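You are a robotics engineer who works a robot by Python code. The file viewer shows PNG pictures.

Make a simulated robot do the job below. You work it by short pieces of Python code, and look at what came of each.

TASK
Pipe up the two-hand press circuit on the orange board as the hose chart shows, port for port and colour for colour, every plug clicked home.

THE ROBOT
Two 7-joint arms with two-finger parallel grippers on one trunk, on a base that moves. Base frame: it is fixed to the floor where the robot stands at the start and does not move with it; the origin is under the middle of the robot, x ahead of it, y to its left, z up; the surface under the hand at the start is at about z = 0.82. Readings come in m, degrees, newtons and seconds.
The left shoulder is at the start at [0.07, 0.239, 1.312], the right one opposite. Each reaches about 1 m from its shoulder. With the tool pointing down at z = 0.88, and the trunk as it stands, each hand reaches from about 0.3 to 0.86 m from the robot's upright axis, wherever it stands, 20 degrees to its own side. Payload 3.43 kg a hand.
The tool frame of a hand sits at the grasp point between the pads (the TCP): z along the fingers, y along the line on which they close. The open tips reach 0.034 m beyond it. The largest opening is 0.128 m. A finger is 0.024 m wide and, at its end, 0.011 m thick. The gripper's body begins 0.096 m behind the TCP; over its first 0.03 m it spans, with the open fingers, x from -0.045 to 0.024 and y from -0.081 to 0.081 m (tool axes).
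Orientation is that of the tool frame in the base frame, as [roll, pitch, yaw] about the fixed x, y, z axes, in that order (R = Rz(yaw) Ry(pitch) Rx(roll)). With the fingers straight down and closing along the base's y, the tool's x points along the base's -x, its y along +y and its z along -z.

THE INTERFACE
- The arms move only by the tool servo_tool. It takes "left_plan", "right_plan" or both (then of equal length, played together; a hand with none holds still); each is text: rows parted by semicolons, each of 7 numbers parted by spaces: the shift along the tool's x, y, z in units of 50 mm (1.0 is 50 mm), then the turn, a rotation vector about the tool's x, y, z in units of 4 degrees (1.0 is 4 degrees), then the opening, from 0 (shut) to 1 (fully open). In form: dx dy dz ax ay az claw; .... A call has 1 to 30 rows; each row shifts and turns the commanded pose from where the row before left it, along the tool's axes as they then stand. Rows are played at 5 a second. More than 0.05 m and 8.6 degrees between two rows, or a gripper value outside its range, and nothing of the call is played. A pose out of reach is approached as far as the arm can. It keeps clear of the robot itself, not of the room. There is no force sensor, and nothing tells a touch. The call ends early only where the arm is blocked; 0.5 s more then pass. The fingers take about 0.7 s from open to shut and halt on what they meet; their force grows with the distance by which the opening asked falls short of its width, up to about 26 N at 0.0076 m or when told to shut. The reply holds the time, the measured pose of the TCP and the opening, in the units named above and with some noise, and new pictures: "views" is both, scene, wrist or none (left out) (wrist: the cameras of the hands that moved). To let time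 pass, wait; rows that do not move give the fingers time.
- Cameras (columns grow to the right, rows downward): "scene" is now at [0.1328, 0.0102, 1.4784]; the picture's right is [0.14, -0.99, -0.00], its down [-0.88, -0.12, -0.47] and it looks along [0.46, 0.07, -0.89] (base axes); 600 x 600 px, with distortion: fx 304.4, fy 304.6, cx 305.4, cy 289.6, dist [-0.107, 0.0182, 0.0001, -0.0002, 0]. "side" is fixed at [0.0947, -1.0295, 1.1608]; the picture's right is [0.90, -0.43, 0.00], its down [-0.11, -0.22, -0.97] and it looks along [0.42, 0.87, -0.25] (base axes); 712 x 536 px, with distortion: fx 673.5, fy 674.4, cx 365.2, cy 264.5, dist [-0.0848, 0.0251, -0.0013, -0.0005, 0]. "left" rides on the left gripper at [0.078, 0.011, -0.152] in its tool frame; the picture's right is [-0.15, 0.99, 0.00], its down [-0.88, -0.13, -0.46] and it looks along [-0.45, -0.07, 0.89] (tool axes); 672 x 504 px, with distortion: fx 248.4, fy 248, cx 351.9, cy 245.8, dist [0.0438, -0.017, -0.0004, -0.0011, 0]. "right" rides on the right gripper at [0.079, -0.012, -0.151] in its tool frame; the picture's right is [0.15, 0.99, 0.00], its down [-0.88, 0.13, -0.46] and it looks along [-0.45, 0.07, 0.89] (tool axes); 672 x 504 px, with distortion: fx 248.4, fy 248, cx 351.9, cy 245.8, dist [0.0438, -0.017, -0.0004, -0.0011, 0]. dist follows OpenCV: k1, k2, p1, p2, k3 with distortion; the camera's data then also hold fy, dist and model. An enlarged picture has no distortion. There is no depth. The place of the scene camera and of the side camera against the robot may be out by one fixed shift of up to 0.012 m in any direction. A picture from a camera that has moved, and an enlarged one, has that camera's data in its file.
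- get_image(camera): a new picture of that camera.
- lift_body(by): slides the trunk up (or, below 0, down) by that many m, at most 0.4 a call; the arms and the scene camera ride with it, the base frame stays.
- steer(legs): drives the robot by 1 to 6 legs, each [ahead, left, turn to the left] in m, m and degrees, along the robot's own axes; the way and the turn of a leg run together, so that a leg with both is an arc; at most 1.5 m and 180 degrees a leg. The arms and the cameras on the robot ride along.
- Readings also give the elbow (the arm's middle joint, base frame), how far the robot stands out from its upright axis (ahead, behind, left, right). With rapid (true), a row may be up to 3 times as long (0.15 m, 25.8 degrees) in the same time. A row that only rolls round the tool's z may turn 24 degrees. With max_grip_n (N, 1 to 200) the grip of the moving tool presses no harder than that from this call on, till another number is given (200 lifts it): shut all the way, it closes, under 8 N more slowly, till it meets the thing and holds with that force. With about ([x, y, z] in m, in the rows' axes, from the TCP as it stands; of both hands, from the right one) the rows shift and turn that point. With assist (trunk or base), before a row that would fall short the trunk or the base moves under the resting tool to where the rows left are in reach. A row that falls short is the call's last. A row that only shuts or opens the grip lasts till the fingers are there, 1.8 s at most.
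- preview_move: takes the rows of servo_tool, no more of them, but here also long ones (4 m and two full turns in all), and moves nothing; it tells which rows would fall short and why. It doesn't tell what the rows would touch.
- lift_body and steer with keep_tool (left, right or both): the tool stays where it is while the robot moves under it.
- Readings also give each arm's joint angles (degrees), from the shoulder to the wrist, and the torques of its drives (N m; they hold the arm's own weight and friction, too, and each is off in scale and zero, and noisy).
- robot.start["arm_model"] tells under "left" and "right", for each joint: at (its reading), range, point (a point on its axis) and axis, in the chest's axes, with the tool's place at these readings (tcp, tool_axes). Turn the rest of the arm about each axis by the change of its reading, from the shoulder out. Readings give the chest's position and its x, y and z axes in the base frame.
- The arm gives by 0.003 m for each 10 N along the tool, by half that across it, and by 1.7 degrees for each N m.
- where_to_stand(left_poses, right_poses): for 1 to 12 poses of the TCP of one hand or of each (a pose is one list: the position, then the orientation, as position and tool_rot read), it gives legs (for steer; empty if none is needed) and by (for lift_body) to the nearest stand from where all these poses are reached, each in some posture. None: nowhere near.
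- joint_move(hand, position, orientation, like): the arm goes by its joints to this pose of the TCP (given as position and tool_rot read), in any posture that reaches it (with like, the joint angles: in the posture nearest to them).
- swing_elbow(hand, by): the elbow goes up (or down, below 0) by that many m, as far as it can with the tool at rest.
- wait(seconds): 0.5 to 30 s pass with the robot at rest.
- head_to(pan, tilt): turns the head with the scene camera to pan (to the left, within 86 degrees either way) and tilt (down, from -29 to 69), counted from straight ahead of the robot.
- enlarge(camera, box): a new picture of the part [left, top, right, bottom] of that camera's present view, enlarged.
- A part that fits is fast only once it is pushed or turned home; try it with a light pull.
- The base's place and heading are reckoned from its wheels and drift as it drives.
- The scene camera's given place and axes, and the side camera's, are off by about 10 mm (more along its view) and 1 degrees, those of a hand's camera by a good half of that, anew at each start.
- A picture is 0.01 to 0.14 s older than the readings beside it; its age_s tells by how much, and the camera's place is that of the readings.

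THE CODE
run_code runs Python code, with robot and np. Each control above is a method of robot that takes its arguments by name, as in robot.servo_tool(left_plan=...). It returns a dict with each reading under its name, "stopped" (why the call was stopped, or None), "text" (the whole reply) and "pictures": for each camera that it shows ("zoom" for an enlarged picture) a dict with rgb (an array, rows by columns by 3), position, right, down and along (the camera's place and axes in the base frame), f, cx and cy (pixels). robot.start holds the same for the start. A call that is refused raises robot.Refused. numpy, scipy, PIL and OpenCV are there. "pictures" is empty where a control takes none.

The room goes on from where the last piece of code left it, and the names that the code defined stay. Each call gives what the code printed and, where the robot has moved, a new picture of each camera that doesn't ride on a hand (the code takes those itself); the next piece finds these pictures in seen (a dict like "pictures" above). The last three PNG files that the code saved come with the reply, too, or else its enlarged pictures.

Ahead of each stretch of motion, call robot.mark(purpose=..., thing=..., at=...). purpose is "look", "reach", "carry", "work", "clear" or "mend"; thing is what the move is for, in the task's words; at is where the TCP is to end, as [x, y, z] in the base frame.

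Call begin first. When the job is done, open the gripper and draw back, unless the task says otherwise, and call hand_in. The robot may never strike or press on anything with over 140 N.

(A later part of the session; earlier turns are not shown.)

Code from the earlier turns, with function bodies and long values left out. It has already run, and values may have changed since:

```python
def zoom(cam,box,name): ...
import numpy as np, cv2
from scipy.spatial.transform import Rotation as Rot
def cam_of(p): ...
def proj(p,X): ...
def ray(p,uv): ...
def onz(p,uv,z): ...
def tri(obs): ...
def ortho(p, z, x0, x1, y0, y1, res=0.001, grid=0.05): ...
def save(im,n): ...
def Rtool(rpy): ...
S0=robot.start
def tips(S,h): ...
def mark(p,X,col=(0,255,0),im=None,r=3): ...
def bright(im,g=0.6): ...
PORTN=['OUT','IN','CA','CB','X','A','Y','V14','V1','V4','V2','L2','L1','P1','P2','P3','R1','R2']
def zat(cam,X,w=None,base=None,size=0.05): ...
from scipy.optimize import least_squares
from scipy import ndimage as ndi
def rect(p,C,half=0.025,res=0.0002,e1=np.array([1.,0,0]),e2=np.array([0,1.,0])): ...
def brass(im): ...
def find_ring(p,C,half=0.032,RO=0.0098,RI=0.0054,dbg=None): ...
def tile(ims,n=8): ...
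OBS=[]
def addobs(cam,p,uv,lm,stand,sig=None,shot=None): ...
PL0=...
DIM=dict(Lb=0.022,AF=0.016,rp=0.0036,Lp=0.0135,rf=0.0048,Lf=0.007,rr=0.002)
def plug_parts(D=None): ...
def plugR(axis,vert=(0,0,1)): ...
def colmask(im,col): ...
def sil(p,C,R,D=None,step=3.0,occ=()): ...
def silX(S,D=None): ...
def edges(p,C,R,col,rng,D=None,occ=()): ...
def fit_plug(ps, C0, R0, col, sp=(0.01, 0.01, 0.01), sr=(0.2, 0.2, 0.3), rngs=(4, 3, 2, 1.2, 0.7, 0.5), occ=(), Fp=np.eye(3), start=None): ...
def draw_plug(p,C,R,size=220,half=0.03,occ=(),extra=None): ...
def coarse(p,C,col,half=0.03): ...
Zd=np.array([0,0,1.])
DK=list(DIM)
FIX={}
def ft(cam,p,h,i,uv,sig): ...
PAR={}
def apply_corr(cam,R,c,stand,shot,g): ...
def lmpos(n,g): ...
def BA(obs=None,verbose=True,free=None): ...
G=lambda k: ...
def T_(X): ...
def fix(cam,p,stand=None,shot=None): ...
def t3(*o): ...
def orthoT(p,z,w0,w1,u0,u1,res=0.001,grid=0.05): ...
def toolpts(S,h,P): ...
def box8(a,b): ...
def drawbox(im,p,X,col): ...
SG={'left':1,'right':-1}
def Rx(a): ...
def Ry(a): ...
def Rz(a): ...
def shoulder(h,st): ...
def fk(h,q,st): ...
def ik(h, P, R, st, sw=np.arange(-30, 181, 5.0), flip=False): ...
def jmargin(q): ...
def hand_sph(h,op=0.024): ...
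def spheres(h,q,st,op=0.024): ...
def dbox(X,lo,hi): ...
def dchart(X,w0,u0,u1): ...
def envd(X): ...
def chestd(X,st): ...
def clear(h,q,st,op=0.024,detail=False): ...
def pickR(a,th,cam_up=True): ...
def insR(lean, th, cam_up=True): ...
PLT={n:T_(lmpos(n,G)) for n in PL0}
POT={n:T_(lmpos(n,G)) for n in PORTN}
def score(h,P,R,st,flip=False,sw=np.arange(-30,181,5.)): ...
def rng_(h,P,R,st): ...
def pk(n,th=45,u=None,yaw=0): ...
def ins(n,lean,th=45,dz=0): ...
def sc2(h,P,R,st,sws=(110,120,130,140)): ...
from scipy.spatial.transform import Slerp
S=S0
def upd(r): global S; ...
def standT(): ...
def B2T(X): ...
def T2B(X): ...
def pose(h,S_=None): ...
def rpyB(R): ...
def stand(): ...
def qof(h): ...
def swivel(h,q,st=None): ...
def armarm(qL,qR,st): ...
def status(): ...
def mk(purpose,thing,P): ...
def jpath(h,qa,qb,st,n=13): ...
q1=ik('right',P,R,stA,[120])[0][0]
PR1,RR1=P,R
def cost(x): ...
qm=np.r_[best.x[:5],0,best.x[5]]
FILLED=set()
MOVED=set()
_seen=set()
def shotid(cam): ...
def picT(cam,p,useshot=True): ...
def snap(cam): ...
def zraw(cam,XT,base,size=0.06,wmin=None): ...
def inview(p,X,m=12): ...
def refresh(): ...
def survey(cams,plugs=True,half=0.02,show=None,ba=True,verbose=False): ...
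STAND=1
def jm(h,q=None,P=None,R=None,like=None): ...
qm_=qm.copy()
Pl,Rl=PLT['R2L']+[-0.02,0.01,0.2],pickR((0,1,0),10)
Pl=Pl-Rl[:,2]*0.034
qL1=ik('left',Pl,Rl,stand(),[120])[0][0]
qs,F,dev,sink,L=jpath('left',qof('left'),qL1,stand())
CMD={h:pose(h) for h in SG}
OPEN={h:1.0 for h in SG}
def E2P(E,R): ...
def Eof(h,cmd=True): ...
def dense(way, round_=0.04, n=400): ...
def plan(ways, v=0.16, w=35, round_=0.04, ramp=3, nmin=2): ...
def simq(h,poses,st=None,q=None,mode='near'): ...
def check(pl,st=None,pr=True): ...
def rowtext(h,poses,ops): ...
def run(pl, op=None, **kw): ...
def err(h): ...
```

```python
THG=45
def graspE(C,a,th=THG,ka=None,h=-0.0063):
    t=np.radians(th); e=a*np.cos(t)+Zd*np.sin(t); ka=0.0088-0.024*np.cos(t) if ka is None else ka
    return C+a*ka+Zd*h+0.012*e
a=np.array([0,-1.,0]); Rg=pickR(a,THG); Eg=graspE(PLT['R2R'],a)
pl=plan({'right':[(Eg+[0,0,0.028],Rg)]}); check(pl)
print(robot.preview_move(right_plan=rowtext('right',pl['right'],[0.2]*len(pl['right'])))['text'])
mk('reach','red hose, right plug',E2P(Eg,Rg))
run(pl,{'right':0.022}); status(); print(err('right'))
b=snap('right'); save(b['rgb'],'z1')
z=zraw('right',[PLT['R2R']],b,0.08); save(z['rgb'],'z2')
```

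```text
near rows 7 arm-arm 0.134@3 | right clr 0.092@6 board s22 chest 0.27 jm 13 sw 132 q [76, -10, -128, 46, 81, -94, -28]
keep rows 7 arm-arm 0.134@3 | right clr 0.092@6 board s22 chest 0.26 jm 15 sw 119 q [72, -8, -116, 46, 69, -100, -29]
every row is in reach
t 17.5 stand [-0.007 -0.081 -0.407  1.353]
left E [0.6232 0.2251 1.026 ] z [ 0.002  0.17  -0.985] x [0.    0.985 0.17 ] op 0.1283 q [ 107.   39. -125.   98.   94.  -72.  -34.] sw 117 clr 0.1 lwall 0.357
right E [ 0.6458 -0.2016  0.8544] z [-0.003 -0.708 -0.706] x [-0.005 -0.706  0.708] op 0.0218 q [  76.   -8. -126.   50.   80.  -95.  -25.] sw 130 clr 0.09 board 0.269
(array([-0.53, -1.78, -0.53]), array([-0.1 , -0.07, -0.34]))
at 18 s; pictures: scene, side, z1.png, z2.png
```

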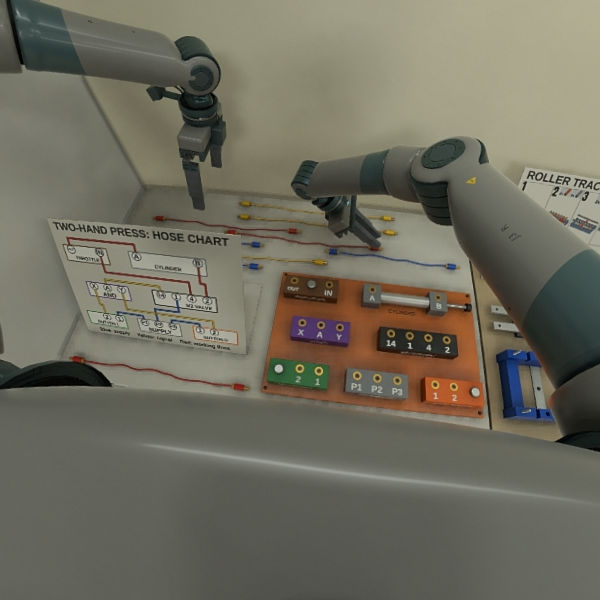

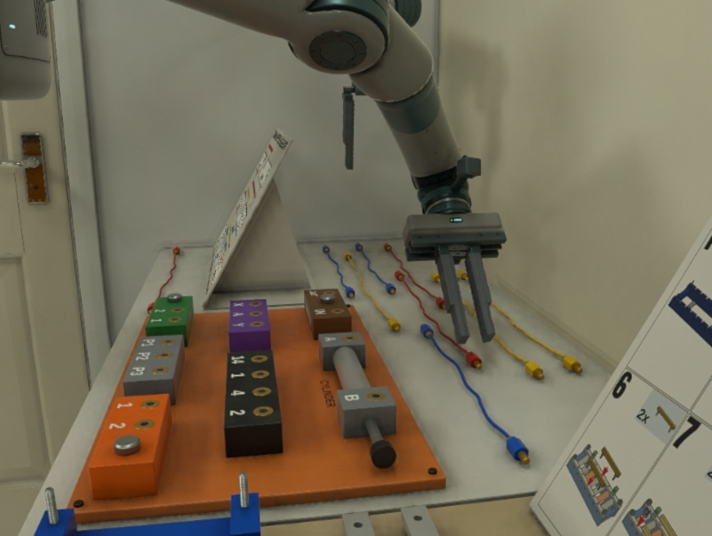

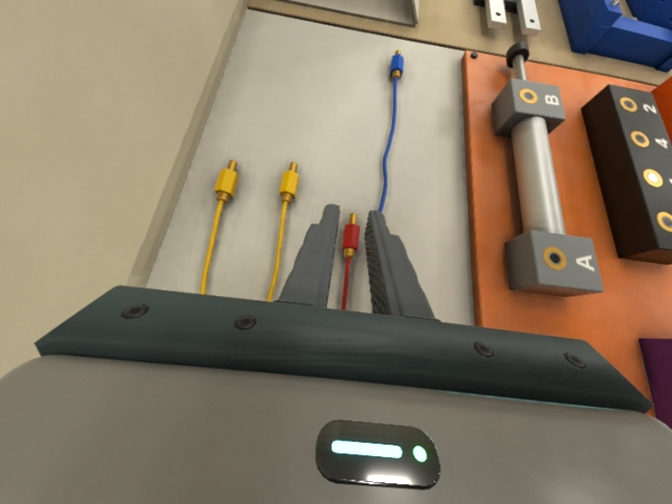

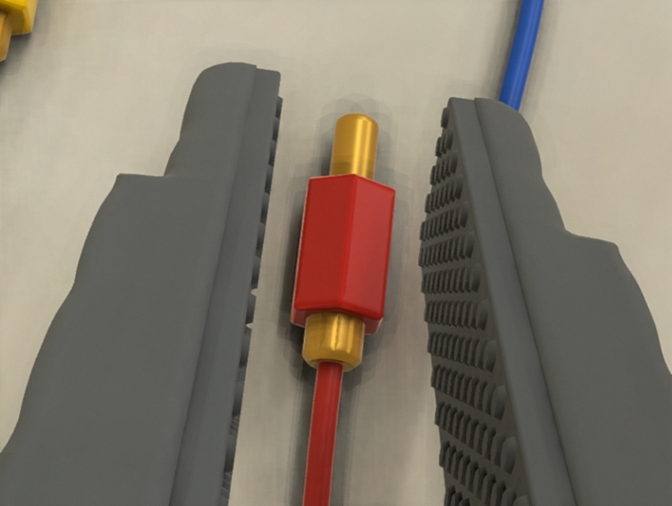

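```python
def handocc(h,S_=None):
    P,R=pose(h,S_); o=(S_ or S)[h+'_opening']/2
    B=[box8((-0.012,s*o,-0.01),(0.012,s*(o+0.0115),0.034)) for s in(-1,1)]+[box8((-0.012,s*o,-0.096),(0.012,s*(o+0.018),-0.005)) for s in(-1,1)]+[box8((-0.045,-0.065,-0.135),(0.024,0.065,-0.096))]
    return [P+b@R.T for b in B]
def hidden(p,X,occ,m=3):
    uv=proj(p,X)[0]
    for o in occ:
        q=proj(p,o)
        if (q<-5000).any():
            q=q[(q>-5000).all(1)]
            if len(q)<3: continue
        if cv2.pointPolygonTest(cv2.convexHull(q.astype(np.float32)),(float(uv[0]),float(uv[1])),True)>-m: return True
    return False
def survey(cams,plugs=True,half=0.02,show=None,ba=True,verbose=False,only=None,nmax=12):
    dbg=[]
    for cam in cams:
        if shotid(cam) in _seen: continue
        _seen.add(shotid(cam)); base=snap(cam); b=picT(cam,base); got=[];D=[]
        occ=handocc('left')+handocc('right') if cam=='scene' else handocc(cam)
        cand=[(n,POT[n]) for n in PORTN if n not in FILLED]+[(n,PLT[n]) for n in (PL0 if plugs else []) if n not in MOVED]
        cand=[(n,X) for n,X in cand if inview(b,X,16) and not hidden(b,X,occ) and (b['position'][2]-X[2])/np.linalg.norm(X-b['position'])>0.22 and (only is None or n in only)]
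        if len(cand)>nmax:   # spread them out
            pick=[min(cand,key=lambda c:np.linalg.norm(c[1]-b['position']))]
            while len(pick)<nmax: pick.append(max(cand,key=lambda c:min(np.linalg.norm(c[1]-d[1]) for d in pick)/np.linalg.norm(c[1]-b['position'])))
            cand=pick
        for n,X in cand:
            dist=np.linalg.norm(X-b['position']); z=zraw(cam,X,base,0.055); p=picT(cam,z)
            if n in PORTN:
                f=find_ring(p,X,half=half,RO=0.0092,RI=0.0053,dbg=dbg)
                if f and f['n']>=50 and abs(f['r']-0.0092)<0.0005 and f['rms']<0.0002 and f['score']>0.55:
                    addobs(cam,z,f['uv'],n,STAND,sig=max(0.0005,0.00015/dist),shot=shotid(cam)); got.append(n); D.append(f['X']-X)
            else:
                C=coarse(p,X,n[0],0.022)
                if colmask(rect(p,C,0.005,0.001)[0],n[0]).mean()<0.8: continue
                R=plugR((0,1 if n[2]=='L' else -1,0)); f=fit_plug([p],C,R,n[0],sp=(0.01,0.01,0.0001),sr=(0.05,0.005,0.02),rngs=(3,1.5,0.7,0.5))
                tot=len(sil(p,f['C'],f['R'],step=max(2.0,0.7*f['E'][0][2])))
                if f['n']>0.75*tot and f['rms']<0.12 and np.linalg.norm(f['C']-X)<half:
                    addobs(cam,z,proj(p,f['C'])[0],n,STAND,sig=max(0.0008,0.0002/dist),shot=shotid(cam)); got.append(n); D.append(f['C']-X); dbg.append(draw_plug(p,f['C'],f['R'],160))
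        print(cam,len(got),'of',len(cand),' '.join(got),'| mean offset mm',(np.mean(D,0)*1000).round(1) if D else None,'sd',(np.std(D,0)*1000).round(1) if D else None)
    if show and dbg: save(tile(dbg,10),show)
    if ba:
        old={h:(T2B(CMD[h][0]),standT()[0].T@CMD[h][1]) for h in SG}
        BA(verbose=verbose); refresh()
        for h in SG: CMD[h]=(B2T(old[h][0]),standT()[0]@old[h][1])
survey(['right'],verbose=True,show='z1')
p=picT('right',z); P,R=pose('right'); o=S['right_opening']/2
T=np.array([P+R@np.array([sx*0.012,sy*o,0.034]) for sy in(-1,1) for sx in(-1,1)])
print(proj(p,T)); save(mark(p,T),'z2'); print(PLT['R2R'])
f=fit_plug([p],PLT['R2R'],plugR(a),'R',sp=(0.01,0.01,0.01),sr=(0.1,0.05,0.1)); print(f['C'],np.degrees(f['x'][3:]),f['n'],f['rms'])
```

```text
right 7 of 9 CA CB V4 V2 R2R Y2R Y3R | mean offset mm [-1.1 -0.7  0. ] sd [0.5 0.5 0.1]
('cam', 'scene') [ -2.4   4.2 -12.9  -1.4  -6.2  -2.2] +- [1.  1.  0.8 1.6 1.5 1.5]
zport [862.6] +- [0.6]
('cam', 'side') [ 4.7  8.3 15.8 -4.6  0.2 -2.7] +- [1.4 0.9 1.4 0.8 1.3 1. ]
('cam', 'right') [ -1.1   8.8   6.9 -15.5  -1.8   5.7] +- [0.4 0.4 0.6 1.2 1.  1.3]
('cam', 'left') [-1.9  3.  -6.3  2.7  3.4 -1.5] +- [0.6 0.6 0.7 1.9 1.5 1.4]
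zplug [825.2] +- [0.7]
('stand', 1) [-1.2 -1.1 -2.8] +- [0.5 0.5 1. ]
cost 70.25566939706881 n 198 median mm 0.09 worst [('side', 'tip_right_1', ('side', 0), np.float64(2.0)), ('side', 'tip_right_2', ('side', 0), np.float64(1.6)), ('side', 'tip_right_3', ('side', 0), np.float64(1.5)), ('left', 'tip_left_1', None, np.float64(1.4)), ('side', 'tip_left_1', ('side', 0), np.float64(1.4)), ('scene', 'tip_left_1', ('scene', 0), np.float64(1.2))]
[[277.2597 234.8099]
 [300.1418  73.7429]
 [427.9384 255.9739]
 [458.9421  97.2709]]
[ 0.6461 -0.1993  0.8252]
[ 0.6463 -0.1981  0.8279] [ 0.0017 -0.9193  0.3298] 131 0.06068443900701249
at 18 s; pictures: z1.png, z2.png
```

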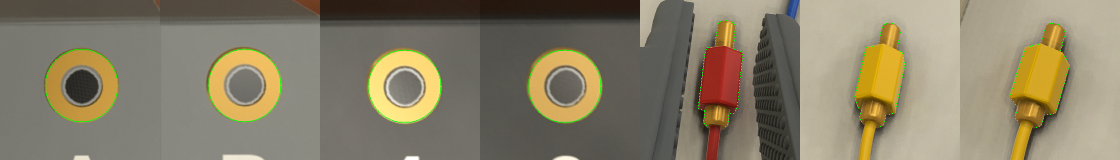

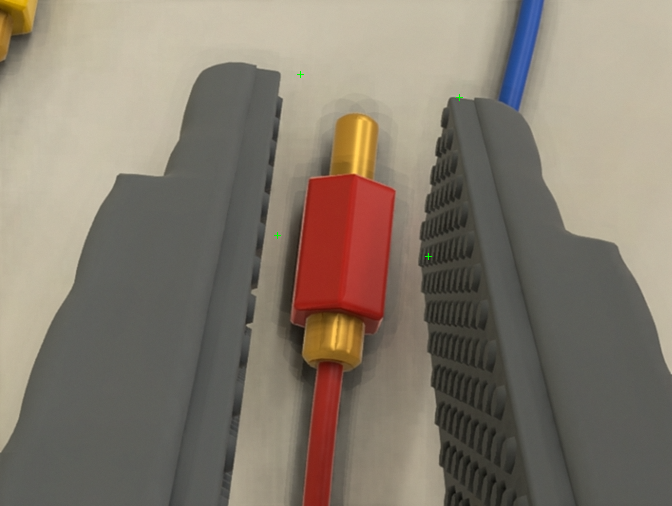

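```python
ims=[]
for cam in['side','scene']:
    b=snap(cam); zz=zraw(cam,T,b,0.08); p=picT(cam,zz); print(cam,proj(p,T).round(0).tolist(),p['f']/((T[0]-p['position'])@p['along'])/1000)
    ims.append(mark(p,np.r_[T,[PLT['R2R']]],im=bright(p['rgb'],0.6)))
save(tile(ims,2),'z1')
for o in OBS:
    if o['lm'].startswith('tip_right') and o['cam']=='right':
        R_,c_=apply_corr(o['cam'],o['R'],o['c'],0,None,G); Y=R_@(FIX[o['lm']]-c_); print(o['lm'],((Y/Y[2]-o['v']/o['v'][2])*Y[2]*1000).round(2))
```

```text
side [[392.0, 292.0], [423.0, 243.0], [293.0, 298.0], [321.0, 250.0]] 4.732459593431343
scene [[274.0, 302.0], [317.0, 284.0], [272.0, 339.0], [316.0, 321.0]] 2.080418298801814
tip_right_0 [ 0.42 -0.32  0.  ]
tip_right_1 [ 0.57 -0.59  0.  ]
tip_right_2 [-0.63  0.1   0.  ]
tip_right_3 [-0.11 -0.7   0.  ]
at 18 s; pictures: z1.png
```

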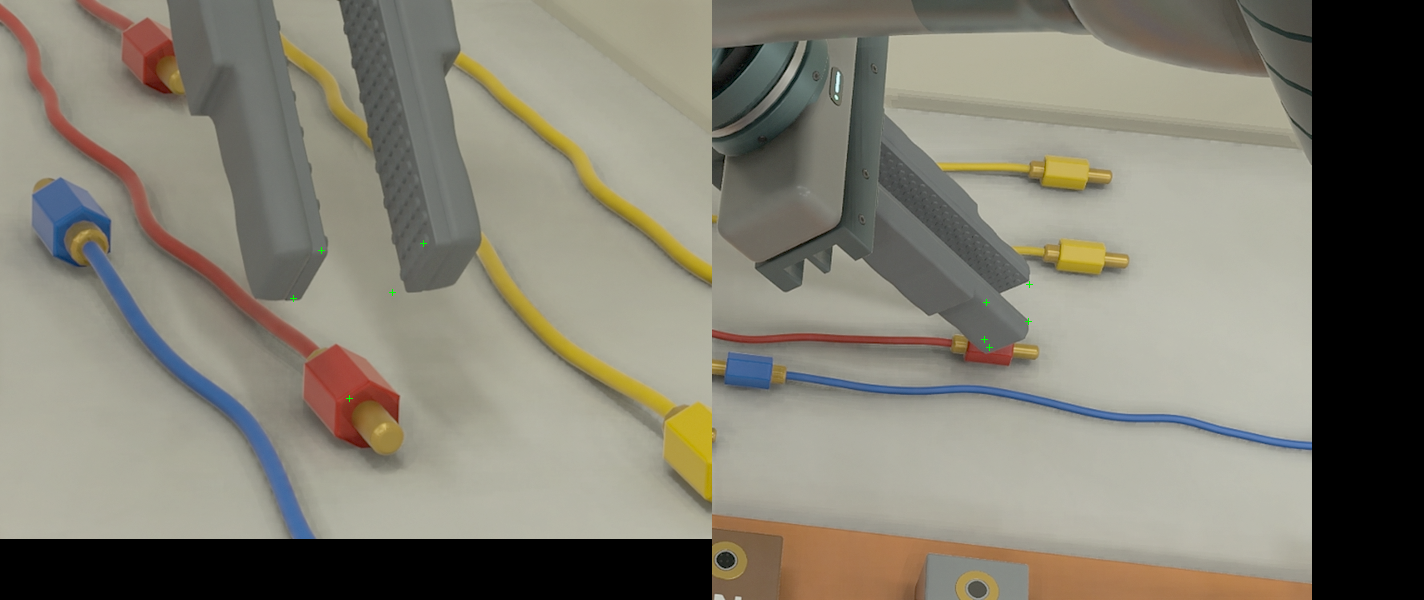

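```python
for h in SG:
    R_=Rtool(S0[h+'_tool_rot']); T0=tips(S0,h)
    for i in range(4): FIX['tip_%s_%d'%(h,i)]=T0[i]+R_[:,1]*0.00075*(-1 if i<2 else 1)
survey([],verbose=True)
print(onz(p,[(985-712,389)],0.8205))
def goto(h,E,R,**kw):
    # aim so that the measured pose lands on (E,R)
    e,r=err(h); return plan({h:[(E-e/1000,Rot.from_rotvec(-np.radians(r)).as_matrix()@R)]},**kw)
Eg=graspE(PLT['R2R'],a); print(Eg,err('right'))
pl=goto('right',Eg+[0.0003,0,0],Rg,v=0.06,ramp=2); print(len(pl['right']))
mk('reach','red hose, right plug',E2P(Eg,Rg))
run(pl); status(); print(err('right'),S['right_joint torques'])
ims=[]
for cam in['side','right']:
    b=snap(cam); zz=zraw(cam,[PLT['R2R']],b,0.07); ims.append(bright(zz['rgb'],0.7))
save(tile(ims,2),'z1')
```

```text
('cam', 'scene') [ -2.7   4.3 -13.7  -1.8  -6.4  -2.2] +- [1.  1.  0.8 1.6 1.5 1.5]
zport [863.1] +- [0.6]
('cam', 'side') [ 4.4  7.7 15.2 -4.5  0.2 -2.9] +- [1.4 0.8 1.4 0.7 1.3 1. ]
('cam', 'right') [ -1.    8.8   6.  -15.3  -1.6   5.6] +- [0.3 0.4 0.5 1.2 1.  1.3]
('cam', 'left') [-1.9  3.  -7.2  3.2  3.4 -1.5] +- [0.5 0.6 0.7 1.9 1.5 1.4]
zplug [825.8] +- [0.6]
('stand', 1) [-1.4 -1.3 -2.9] +- [0.5 0.5 1. ]
cost 60.20920792812046 n 198 median mm 0.09 worst [('side', 'tip_right_1', ('side', 0), np.float64(1.2)), ('side', 'tip_right_2', ('side', 0), np.float64(1.1)), ('left', 'tip_left_1', None, np.float64(1.0)), ('side', 'tip_right_3', ('side', 0), np.float64(0.9)), ('left', 'tip_left_0', None, np.float64(0.7)), ('side', 'tip_left_1', ('side', 0), np.float64(0.7))]
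[[ 0.6243 -0.1988  0.8205]]
[ 0.6459 -0.1997  0.8279] (array([-0.53, -1.78, -0.53]), array([-0.1 , -0.07, -0.34]))
4
t 18.7 stand [-0.007 -0.081 -0.414  1.358]
left E [0.6229 0.2248 1.026 ] z [ 0.002  0.17  -0.985] x [0.    0.985 0.17 ] op 0.1283 q [ 106.   39. -126.   98.   94.  -72.  -34.] sw 117 clr 0.101 lwall 0.357
right E [ 0.6475 -0.2     0.8269] z [-0.001 -0.708 -0.706] x [ 0.001 -0.706  0.708] op 0.0216 q [  71.  -10. -124.   42.   75.  -95.  -29.] sw 127 clr 0.075 board 0.253
(array([ 0.71, -2.01, -1.58]), array([-0.2 ,  0.  , -0.32])) [18.63, -2.5, 7.43, -1.38, 0.35, 0.05, 0.02]
at 19 s; pictures: scene, side, z1.png
```

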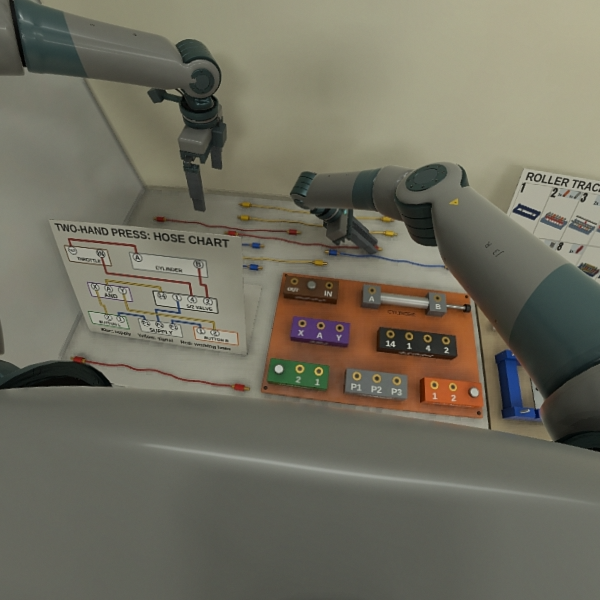

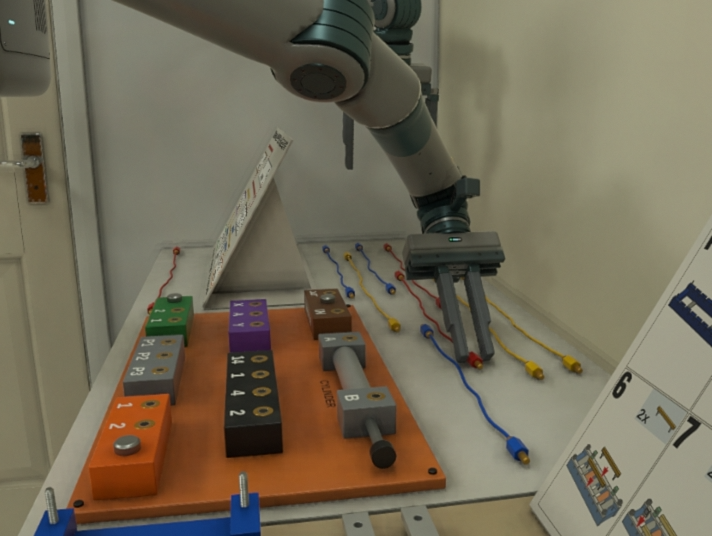

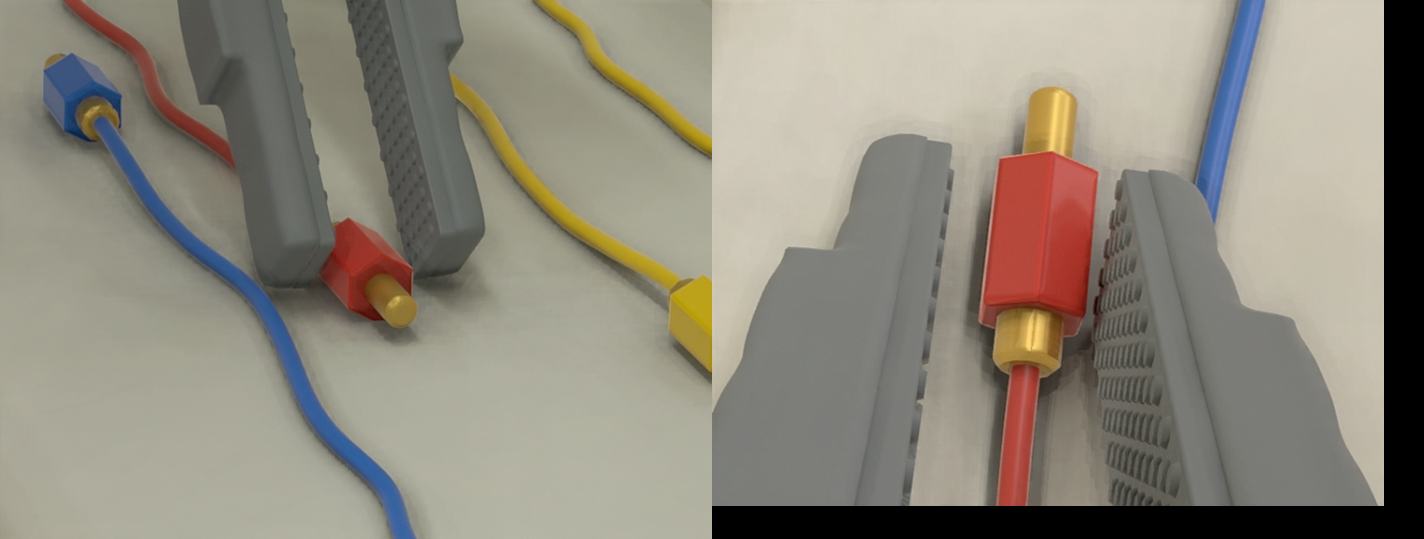

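```python
pre=picT('right',zz)
def grip(h,o,n=1,**kw): return run({h:[CMD[h]]*n},{h:o},**kw)
MOVED|={'R2R','R2L'}
grip('right',0.0); status(); print(err('right'))
ims=[];ps=[]
for cam in['side','right','scene']:
    b=snap(cam); zz=zraw(cam,[PLT['R2R']],b,0.06); ps.append(picT(cam,zz))
f0=fit_plug([pre],PLT['R2R'],plugR(a),'R',sp=(0.01,0.01,0.01),sr=(0.1,0.05,0.1)); print('before',f0['C'],np.degrees(f0['x'][3:]),f0['n'],f0['rms'])
occ=handocc('right')
for use in([1],[0,1],[0,1,2]):
    f=fit_plug([ps[i] for i in use],PLT['R2R']+[0.003,0,0],plugR(a),'R',sp=(0.01,0.01,0.01),sr=(0.1,0.1,0.1)); P,R=pose('right')
    print(use,f['C'],np.degrees(f['x'][3:]),f['n'],f['rms'],'in tool',R.T@(f['C']-P),R.T@f['R'][:,2])
save(tile([draw_plug(p,f['C'],f['R'],450,0.028) for p in ps],3),'z1')
```

```text
t 19.2 stand [-0.007 -0.081 -0.414  1.358]
left E [0.6229 0.2251 1.026 ] z [ 0.002  0.17  -0.985] x [0.    0.985 0.17 ] op 0.1283 q [ 106.   38. -126.   98.   94.  -72.  -34.] sw 117 clr 0.101 lwall 0.357
right E [ 0.6477 -0.1998  0.8269] z [-0.001 -0.711 -0.703] x [ 0.001 -0.703  0.711] op 0.015 q [  71.  -10. -124.   41.   75.  -95.  -29.] sw 127 clr 0.076 board 0.252
(array([ 0.94, -1.82, -1.59]), array([-0.4 , -0.  , -0.32]))
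before [ 0.6479 -0.1989  0.8288] [ 0.6309 -0.5183  0.3181] 130 0.05668450756721688
[1] [ 0.6501 -0.1988  0.8274] [-0.2403  1.1678 -0.9611] 122 0.09853674830773279 in tool [-0.0003 -0.0024  0.0329] [0.7177 0.0043 0.6963]
[0, 1] [ 0.65   -0.1994  0.826 ] [-0.2283  1.7304  0.1279] 197 0.13420140575354603 in tool [-0.0009 -0.0023  0.0344] [0.7245 0.0043 0.6892]
[0, 1, 2] [ 0.65   -0.1989  0.8256] [-0.3902 -1.4627  0.2243] 213 0.13359821772218644 in tool [-0.0015 -0.0023  0.0342] [0.685  0.007  0.7285]
at 19 s; pictures: scene, side, z1.png
```

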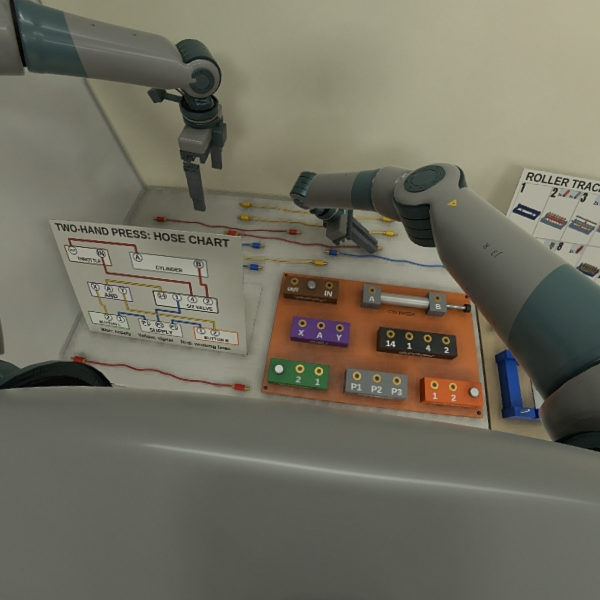

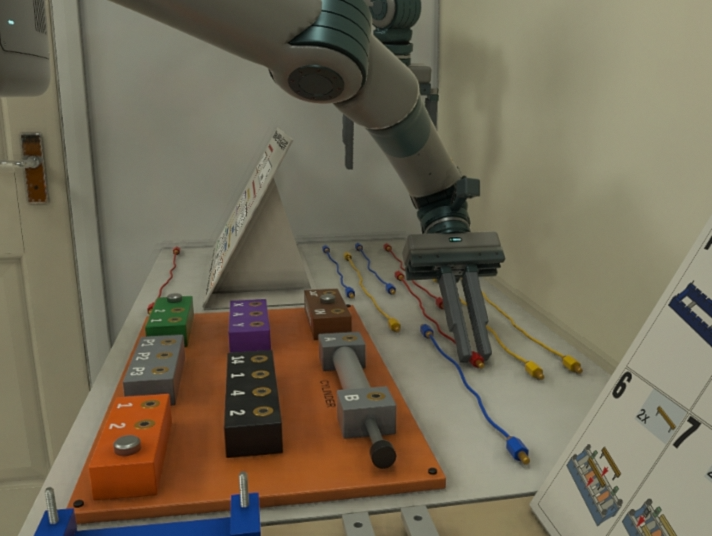

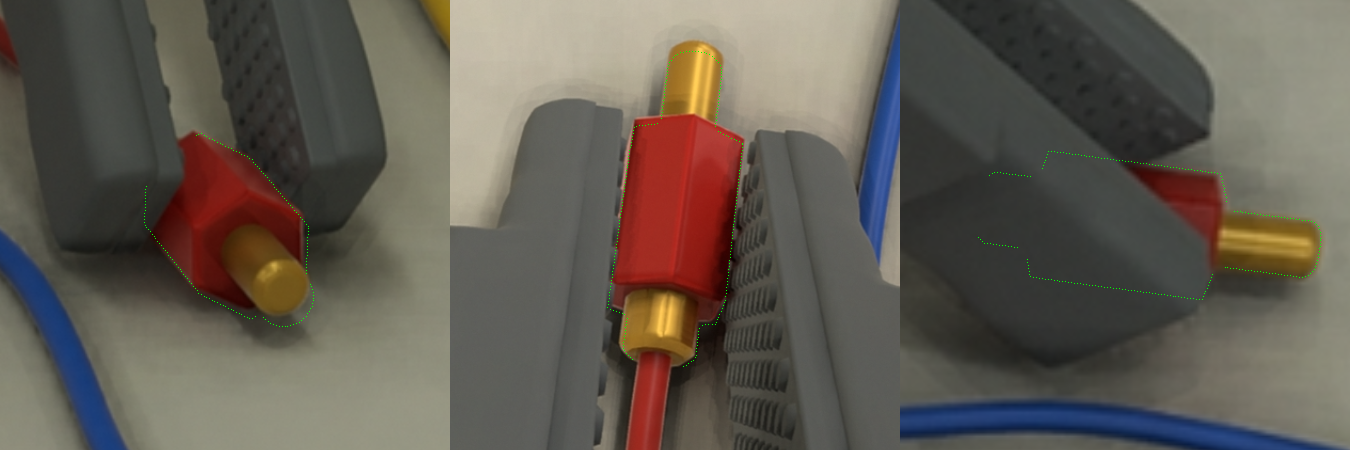

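```python
# refit plug sizes on the close picture at the known height
f0=fit_plug([pre],PLT['R2R']+[0.002,0,0],plugR(a),'R',sp=(0.01,0.01,0.00001),sr=(0.1,0.0001,0.0001))
for rng in(1.0,0.6,0.4):
    Sx,q,ppm=edges(pre,f0['C'],f0['R'],'R',rng)
    def fun(x):
        D=dict(zip(DK,x[:7])); R=Rot.from_rotvec([0,0,x[9]]).as_matrix()@f0['R']
        return ((proj(pre,f0['C']+[x[7],x[8],0]+silX(Sx,D)@R.T)-q)*Sx[:,4:6]).sum(1)/ppm/0.1
    o=least_squares(fun,np.r_[[DIM[k] for k in DK],0,0,0],loss='soft_l1',x_scale='jac'); DIM.update(dict(zip(DK,o.x[:7]))); f0['C']=f0['C']+[o.x[7],o.x[8],0]; f0['R']=Rot.from_rotvec([0,0,o.x[9]]).as_matrix()@f0['R']
print({k:round(float(v)*1000,2) for k,v in DIM.items()},np.std(o.fun)*0.1)
aL=np.array([0,1.,0]); aR=-aL
E0,R0=Eof('right')
wR=[(E0+[0,0.003,0.03],pickR(aR,40)),(np.array([0.64,-0.20,0.92]),pickR(aR,5)),(np.array([0.635,-0.215,0.935]),pickR(aR,-20))]
EL=graspE(PLT['R2L']+[0,-0.04,0],aL)
E1,R1_=Eof('left')
wL=[(E1+[0.005,0,-0.02],pickR(aL,14)),(EL+[0,0.01,0.10],pickR(aL,30)),(EL+[0,0,0.045],pickR(aL,THG))]
pl=plan({'right':wR,'left':wL}); Q=check(pl)
```

```text
{'Lb': 21.7, 'AF': 13.89, 'rp': 3.55, 'Lp': 13.21, 'rf': 4.65, 'Lf': 7.25, 'rr': 1.44} 0.06828178243861441
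near rows 12 arm-arm 0.094@4 | right clr 0.082@0 board s22 chest 0.25 jm 13 sw 93 q [76, 36, -94, 88, 92, -62, -42] | left clr 0.060@11 chart s54 chest 0.31 jm 12 sw 137 q [84, 6, -135, 68, 83, -86, -22]
keep rows 12 arm-arm 0.094@4 | right clr 0.082@0 board s22 chest 0.26 jm 13 sw 127 q [98, 28, -133, 88, 121, -37, -51] | left clr 0.053@11 chart s48 chest 0.30 jm 17 sw 117 q [76, 12, -117, 68, 67, -98, -25]
at 19 s; pictures: none, as the robot has not moved
```

```python
mk('reach','red hose, left plug (right plug lifted)',E2P(EL,pickR(aL,THG)))
run(pl,{'left':0.023}); status(); print(err('left'),err('right'))
bL=snap('left'); save(np.hstack([bL['rgb'],snap('right')['rgb']]),'z1')
```

```text
t 22.8 stand [-0.007 -0.081 -0.414  1.354]
left E [0.6466 0.1761 0.8739] z [-0.     0.711 -0.703] x [0.005 0.703 0.711] op 0.0235 q [  82.   10. -127.   70.   76.  -92.  -22.] sw 128 clr 0.06 chart 0.31
right E [ 0.6367 -0.2157  0.9341] z [ 0.001  0.339 -0.941] x [-0.004 -0.941 -0.339] op 0.015 q [ 78.  37. -96.  91.  92. -61. -39.] sw 95 clr 0.124 wall 0.356
(array([1.11, 0.07, 0.94]), array([ 0.3 ,  0.21, -0.2 ])) (array([ 1.67, -0.69, -0.89]), array([-0.2 ,  0.  , -0.21]))
at 23 s; pictures: scene, side, z1.png
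```

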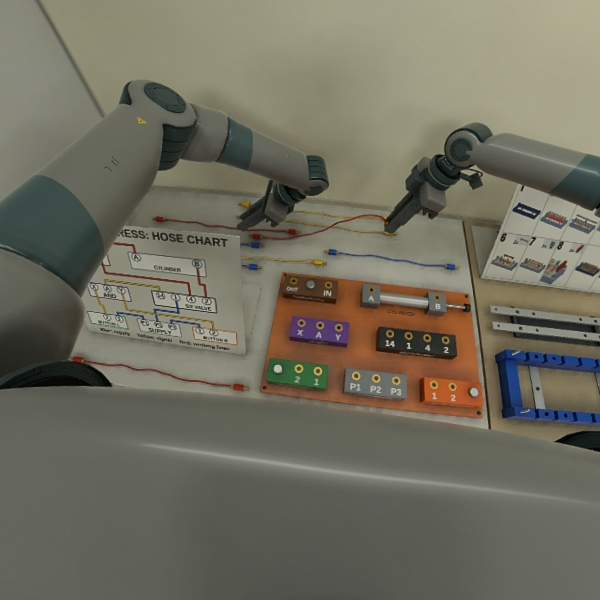

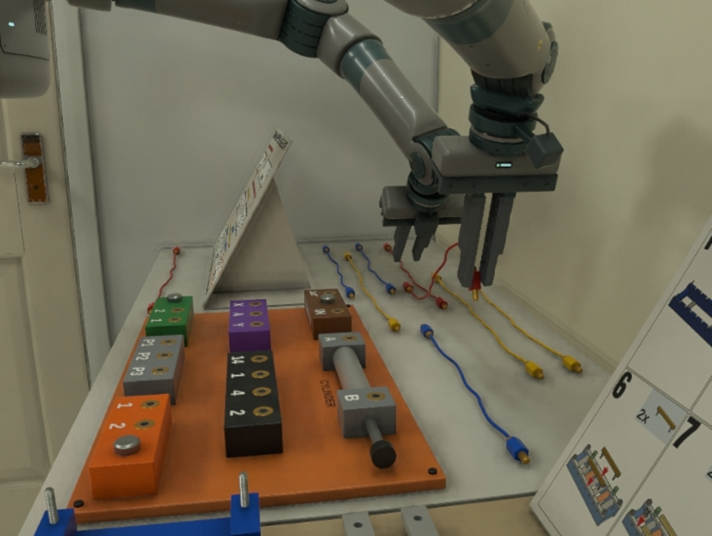

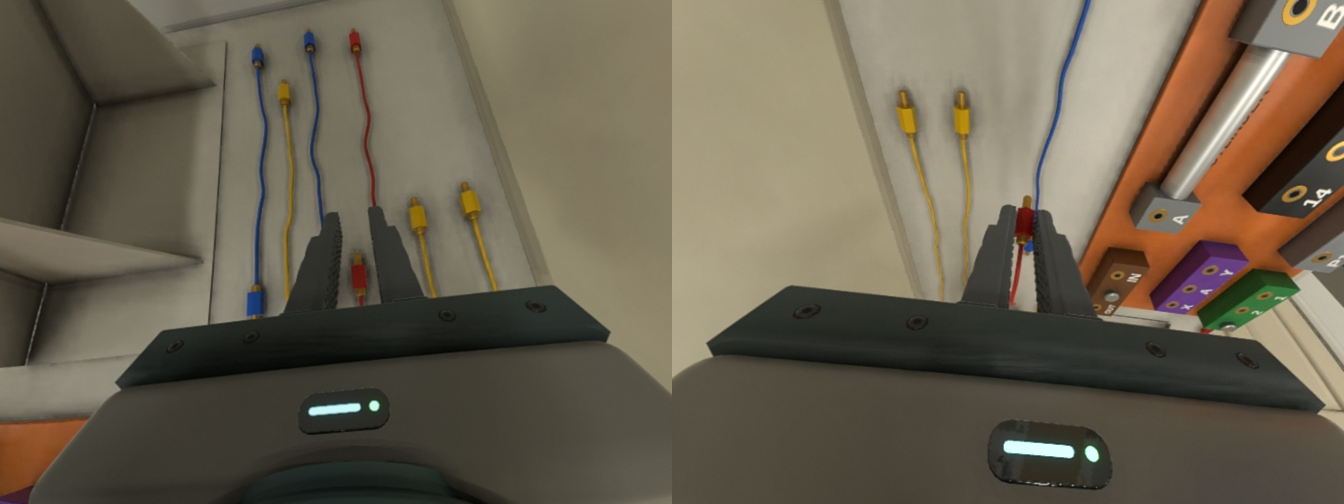

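```python
survey(['left'],verbose=True,nmax=8)
ZPL=lambda:float(PAR['zplug'][0])
def locate(cam,C,a,col,half=0.025,sr=(0.3,0.03,0.3),dz=0.0003,size=0.08):
    b=snap(cam); z=zraw(cam,[C],b,size); p=picT(cam,z); C=coarse(p,np.array([C[0],C[1],ZPL()]),col,half)
    best=None
    for yaw in(0,-12,12):
        f=fit_plug([p],C,plugR(Rz(yaw)@a),col,sp=(0.01,0.01,dz),sr=sr)
        if best is None or f['n']*(0.3-f['rms'])>best['n']*(0.3-best['rms']): best=f
        if f['rms']<0.085 and f['n']>100: break
    f=best; print('plug',f['C'],'axis',f['R'][:,2],'roll',np.degrees(f['x'][5]).round(1),'n',f['n'],'rms',round(f['rms'],3)); return f,p
C=onz(picT('left',bL),[(359,278)],ZPL())[0]
f,p=locate('left',C,aL,'R')
def tipsT(h):
    P,R=pose(h); o=S[h+'_opening']/2+0.00075
    return np.array([P+R@np.array([sx*0.012,sy*o,0.034]) for sy in(-1,1) for sx in(-1,1)])
T=tipsT('left'); pz=picT('left',zraw('left',T,bL,0.06)); print(proj(pz,T),pz['f']/((T[1]-pz['position'])@pz['along'])/1000)
save(tile([draw_plug(p,f['C'],f['R'],500),mark(pz,T,im=bright(pz['rgb']))],2),'z1')
```

```text
left 5 of 8 B1L Y1L R3L Y2L Y3L | mean offset mm [-0.3  1.5 -0.1] sd [0.3 0.7 0. ]
('cam', 'scene') [ -2.8   4.4 -13.8  -1.9  -6.4  -2.1] +- [1.  1.  0.7 1.6 1.5 1.4]
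zport [863.3] +- [0.5]
('cam', 'side') [ 4.4  7.5 15.3 -4.5  0.3 -3. ] +- [1.4 0.8 1.4 0.7 1.3 1. ]
('cam', 'right') [ -0.9   8.8   5.9 -15.2  -1.6   5.6] +- [0.3 0.4 0.5 1.2 1.  1.2]
('cam', 'left') [-1.7  2.8 -7.3  4.1  3.7 -1. ] +- [0.5 0.5 0.6 1.6 1.4 1.3]
zplug [826.] +- [0.6]
('stand', 1) [-1.3 -1.3 -2.9] +- [0.5 0.5 0.9]
cost 63.573091192661245 n 203 median mm 0.09 worst [('side', 'tip_right_1', ('side', 0), np.float64(1.1)), ('left', 'tip_left_1', None, np.float64(1.0)), ('side', 'tip_right_2', ('side', 0), np.float64(0.9)), ('side', 'tip_right_3', ('side', 0), np.float64(0.8)), ('left', 'tip_left_0', None, np.float64(0.7)), ('left', 'tip_left_3', None, np.float64(0.7))]
plug [0.6424 0.1393 0.8259] axis [ 0.0237  0.9995 -0.0219] roll -0.2 n 140 rms 0.055
[[263.3546 347.5891]
 [233.7899 190.2971]
 [436.5536 324.0987]
 [416.0866 164.1422]] 7.341853889074523
at 23 s; pictures: z1.png
```

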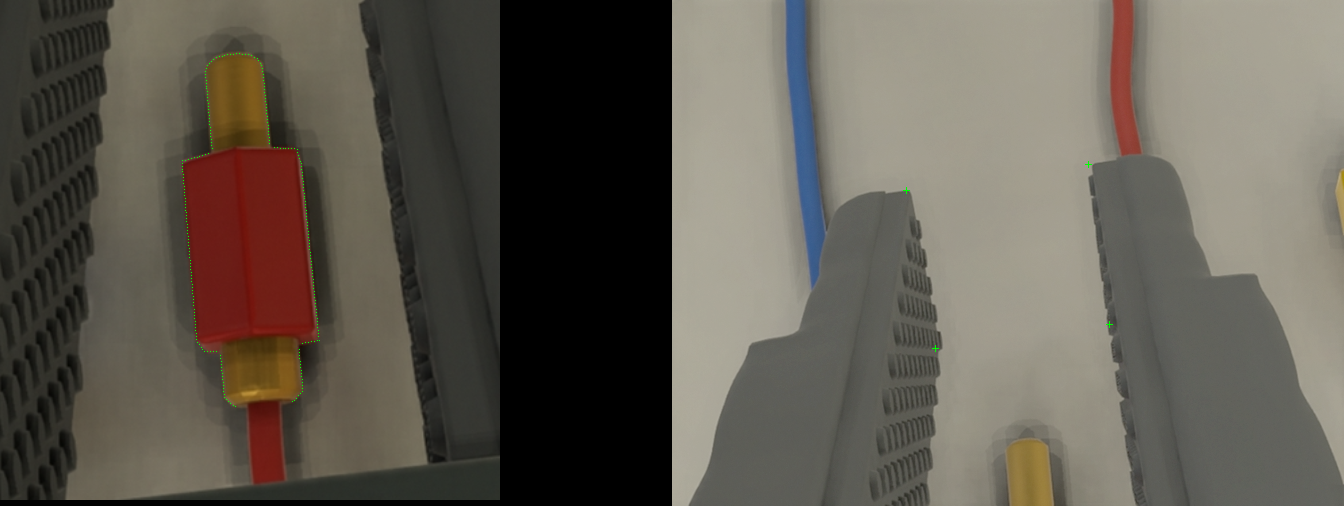

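```python
CL=f['C'].copy(); ax=f['R'][:,2]*[1,1,0]; ax/=np.linalg.norm(ax)
Rg=pickR(ax,THG); Eg=graspE(CL,ax,h=-0.0058)+[0.0003,0,0]
e,r=err('left'); Rc=Rot.from_rotvec(-np.radians(r)).as_matrix()@Rg
pl=plan({'left':[(Eg-e/1000+[0,0,0.022],Rc),(Eg-e/1000,Rc)]},v=0.07,round_=0.012,ramp=2.5); check(pl)
mk('reach','red hose, left plug',E2P(Eg,Rg))
run(pl,{'left':0.020}); status(); print(Eg,err('left'))
b=snap('left'); p=picT('left',zraw('left',[CL],b,0.07)); save(bright(p['rgb'],0.8),'z1')
```

```text
near rows 7 arm-arm 0.114@6 | left clr 0.036@6 chart s54 chest 0.29 jm 20 sw 128 q [76, 4, -126, 61, 74, -91, -24]
keep rows 7 arm-arm 0.114@6 | left clr 0.036@6 chart s54 chest 0.29 jm 20 sw 128 q [76, 4, -126, 61, 74, -91, -24]
t 24.6 stand [-0.007 -0.081 -0.414  1.354]
left E [0.6431 0.1412 0.8281] z [ 0.011  0.708 -0.706] x [0.012 0.706 0.708] op 0.0203 q [  76.    5. -125.   62.   72.  -92.  -23.] sw 127 clr 0.037 chart 0.289
right E [ 0.6366 -0.2159  0.9342] z [ 0.001  0.339 -0.941] x [-0.004 -0.941 -0.339] op 0.015 q [ 78.  37. -96.  91.  92. -61. -39.] sw 95 clr 0.124 wall 0.356
[0.6427 0.1396 0.8286] (array([1.53, 1.61, 0.41]), array([0.4 , 0.28, 0.22]))
at 25 s; pictures: scene, side, z1.png
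```

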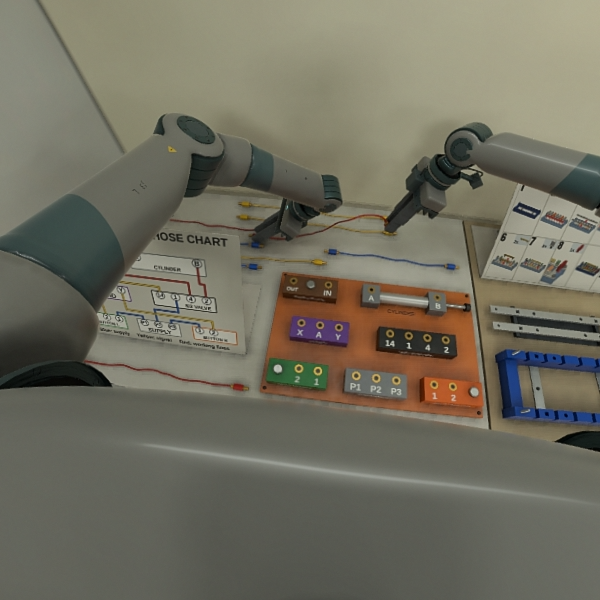

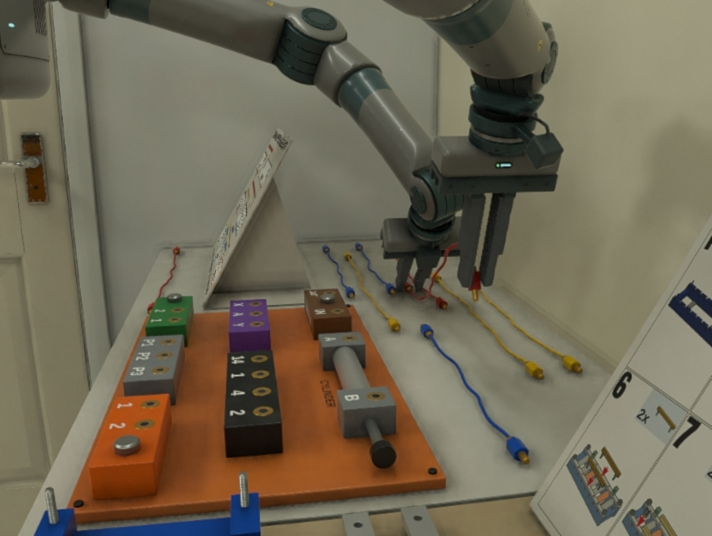

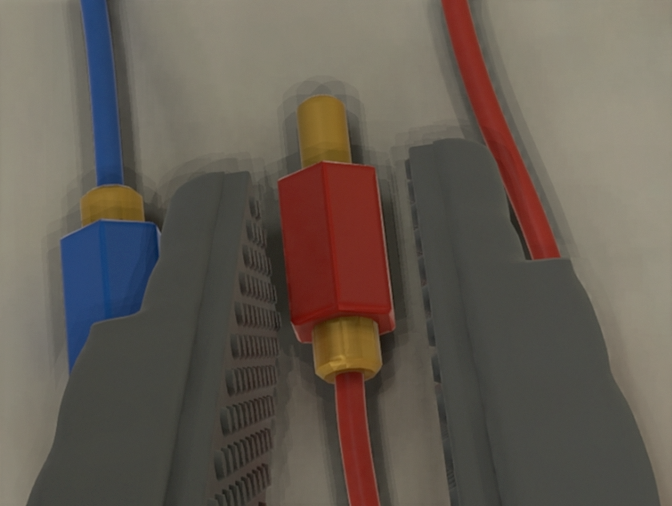

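```python
P,R=CMD['left']; P=P-ax*0.0018
run({'left':[(P,R),(P,R),(P,R)]},{'left':[None,None,0.0]}); print(err('left'),S['left_opening'],Eof('left',False)[0])
INH={}
def inhand(h,col,C0=None,R0=None,sp=0.004,sr=(0.08,0.03,0.3),show=True):
    P,R=pose(h)
    if C0 is None: C0,R0=INH[h]
    C,Rp=P+R@C0,R@R0; b=snap(h); p=picT(h,zraw(h,[C],b,0.055),False)
    f=fit_plug([p],C,Rp,col,sp=(sp,)*3,sr=sr,rngs=(3,2,1.2,0.7,0.5,0.4))
    c,r=R.T@(f['C']-P),R.T@f['R']; tip=c+r[:,2]*(DIM['Lb']/2+DIM['Lp'])
    print(h,'in hand',(c*1000).round(2),'axis',r[:,2],'pitch',np.degrees(np.arctan2(r[0,2],r[2,2])).round(1),'tip',(tip*1000).round(2),'n',f['n'],'rms',round(f['rms'],3))
    return (c,r),draw_plug(p,f['C'],f['R'],450,0.028)
R45=plugR((np.sin(np.radians(45)),0,np.cos(np.radians(45))),(1,0,-1))
INH['left'],i1=inhand('left','R',np.array([-0.0015,0.0004,0.035]),R45)
INH['right'],i2=inhand('right','R',np.array([-0.0005,-0.0023,0.034]),R45)
save(tile([i1,i2],2),'z1')
P,R=pose('left'); print(P+R@INH['left'][0],R@INH['left'][1][:,2])
```

```text
(array([2.67, 1.34, 1.46]), array([0.5 , 0.21, 0.04])) 0.0145 [0.6442 0.1391 0.8291]
left in hand [-1.34 -0.15 35.86] axis [0.708  0.0141 0.706 ] pitch 45.1 tip [15.7   0.19 52.85] n 131 rms 0.048
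right in hand [-2.83 -0.73 36.36] axis [0.7237 0.0036 0.6901] pitch 46.4 tip [14.59 -0.65 52.97] n 133 rms 0.097
[0.6441 0.1395 0.8269] [0.0335 0.9994 0.0049]
at 25 s; pictures: scene, side, z1.png
```

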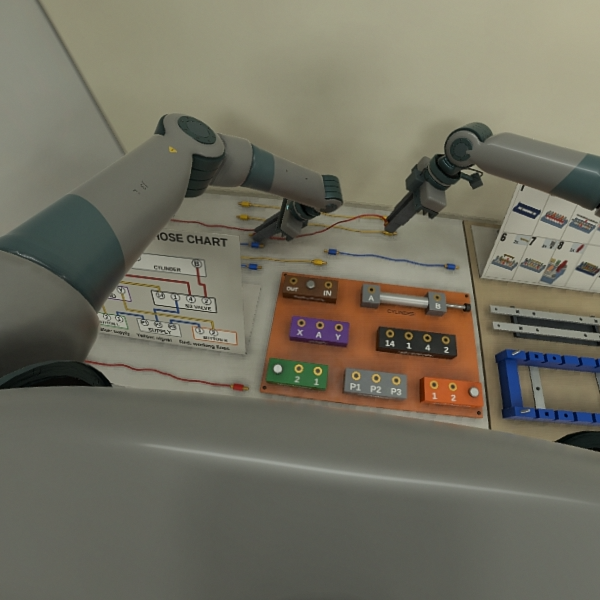

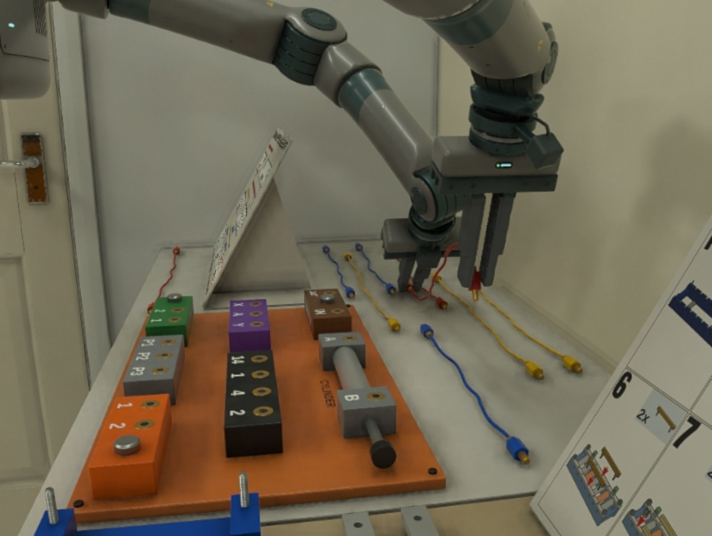

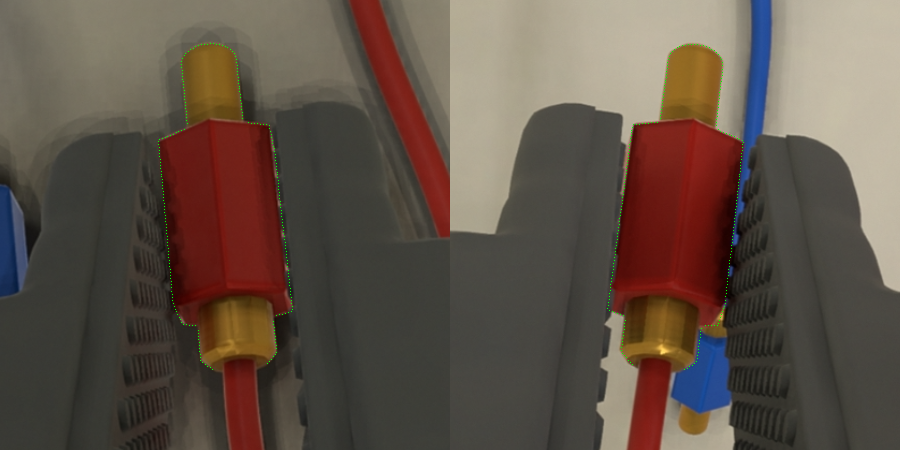

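```python
INH['right']=(np.array([-0.0009,-0.0008,0.0344]),R45)
EL0,RL0=Eof('left'); ER0,RR0=Eof('right')
def tiltR(lean,phi,roll=0):
    # hand lies toward `lean` from the plug by phi from the vertical (phi=45: plug straight down; phi=-45: plug level, as on the table)
    return insR(lean,90-phi)
print(np.abs(tiltR(90,-45)-pickR(aL,45)).max(),np.abs(tiltR(270,20)-pickR(aR,-20)).max())
wL=[(EL0+[0,0,0.035],tiltR(90,-40)),(np.array([0.655,0.08,0.95]),tiltR(100,-5)),(np.array([0.67,-0.02,0.99]),tiltR(135,30)),(np.array([0.68,-0.05,1.0]),tiltR(165,45))]
wR=[(np.array([0.64,-0.23,0.95]),tiltR(260,28)),(np.array([0.66,-0.28,0.99]),tiltR(235,42)),(np.array([0.68,-0.29,1.0]),tiltR(215,45))]
pl=plan({'left':wL,'right':wR},v=0.18,w=38); Q=check(pl)
for m in Q:
    print(m,[ (round(float(clear(h,Q[m][h][-1:],(w,-0.08-0.35*abs(w),0,1.354),0.03)[0]),3)) for w in(0,-0.05,-0.1,-0.15,-0.2) for h in SG])
```

```text
6.123233995736766e-17 1.8369701987210297e-16
near rows 19 arm-arm 0.120@0 | left clr 0.037@18 chart s48 chest 0.30 jm 23 sw 88 q [67, 28, -87, 112, 25, -75, 75] | right clr 0.116@0 wall s14 chest 0.35 jm 34 sw 87 q [66, 55, -84, 110, 50, -41, 32]
keep rows 19 arm-arm 0.120@0 | left clr 0.037@15 chart s37 chest 0.33 jm 16 sw 127 q [97, 20, -127, 112, 28, -59, 109] | right clr 0.116@0 wall s14 chest 0.35 jm 34 sw 95 q [76, 55, -98, 110, 48, -35, 39]
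near [0.035, 0.11, 0.017, 0.153, 0.06, 0.144, 0.098, 0.137, 0.125, 0.131]
keep [0.053, 0.11, 0.06, 0.153, 0.085, 0.144, 0.098, 0.137, 0.125, 0.131]
at 25 s; pictures: none, as the robot has not moved
```

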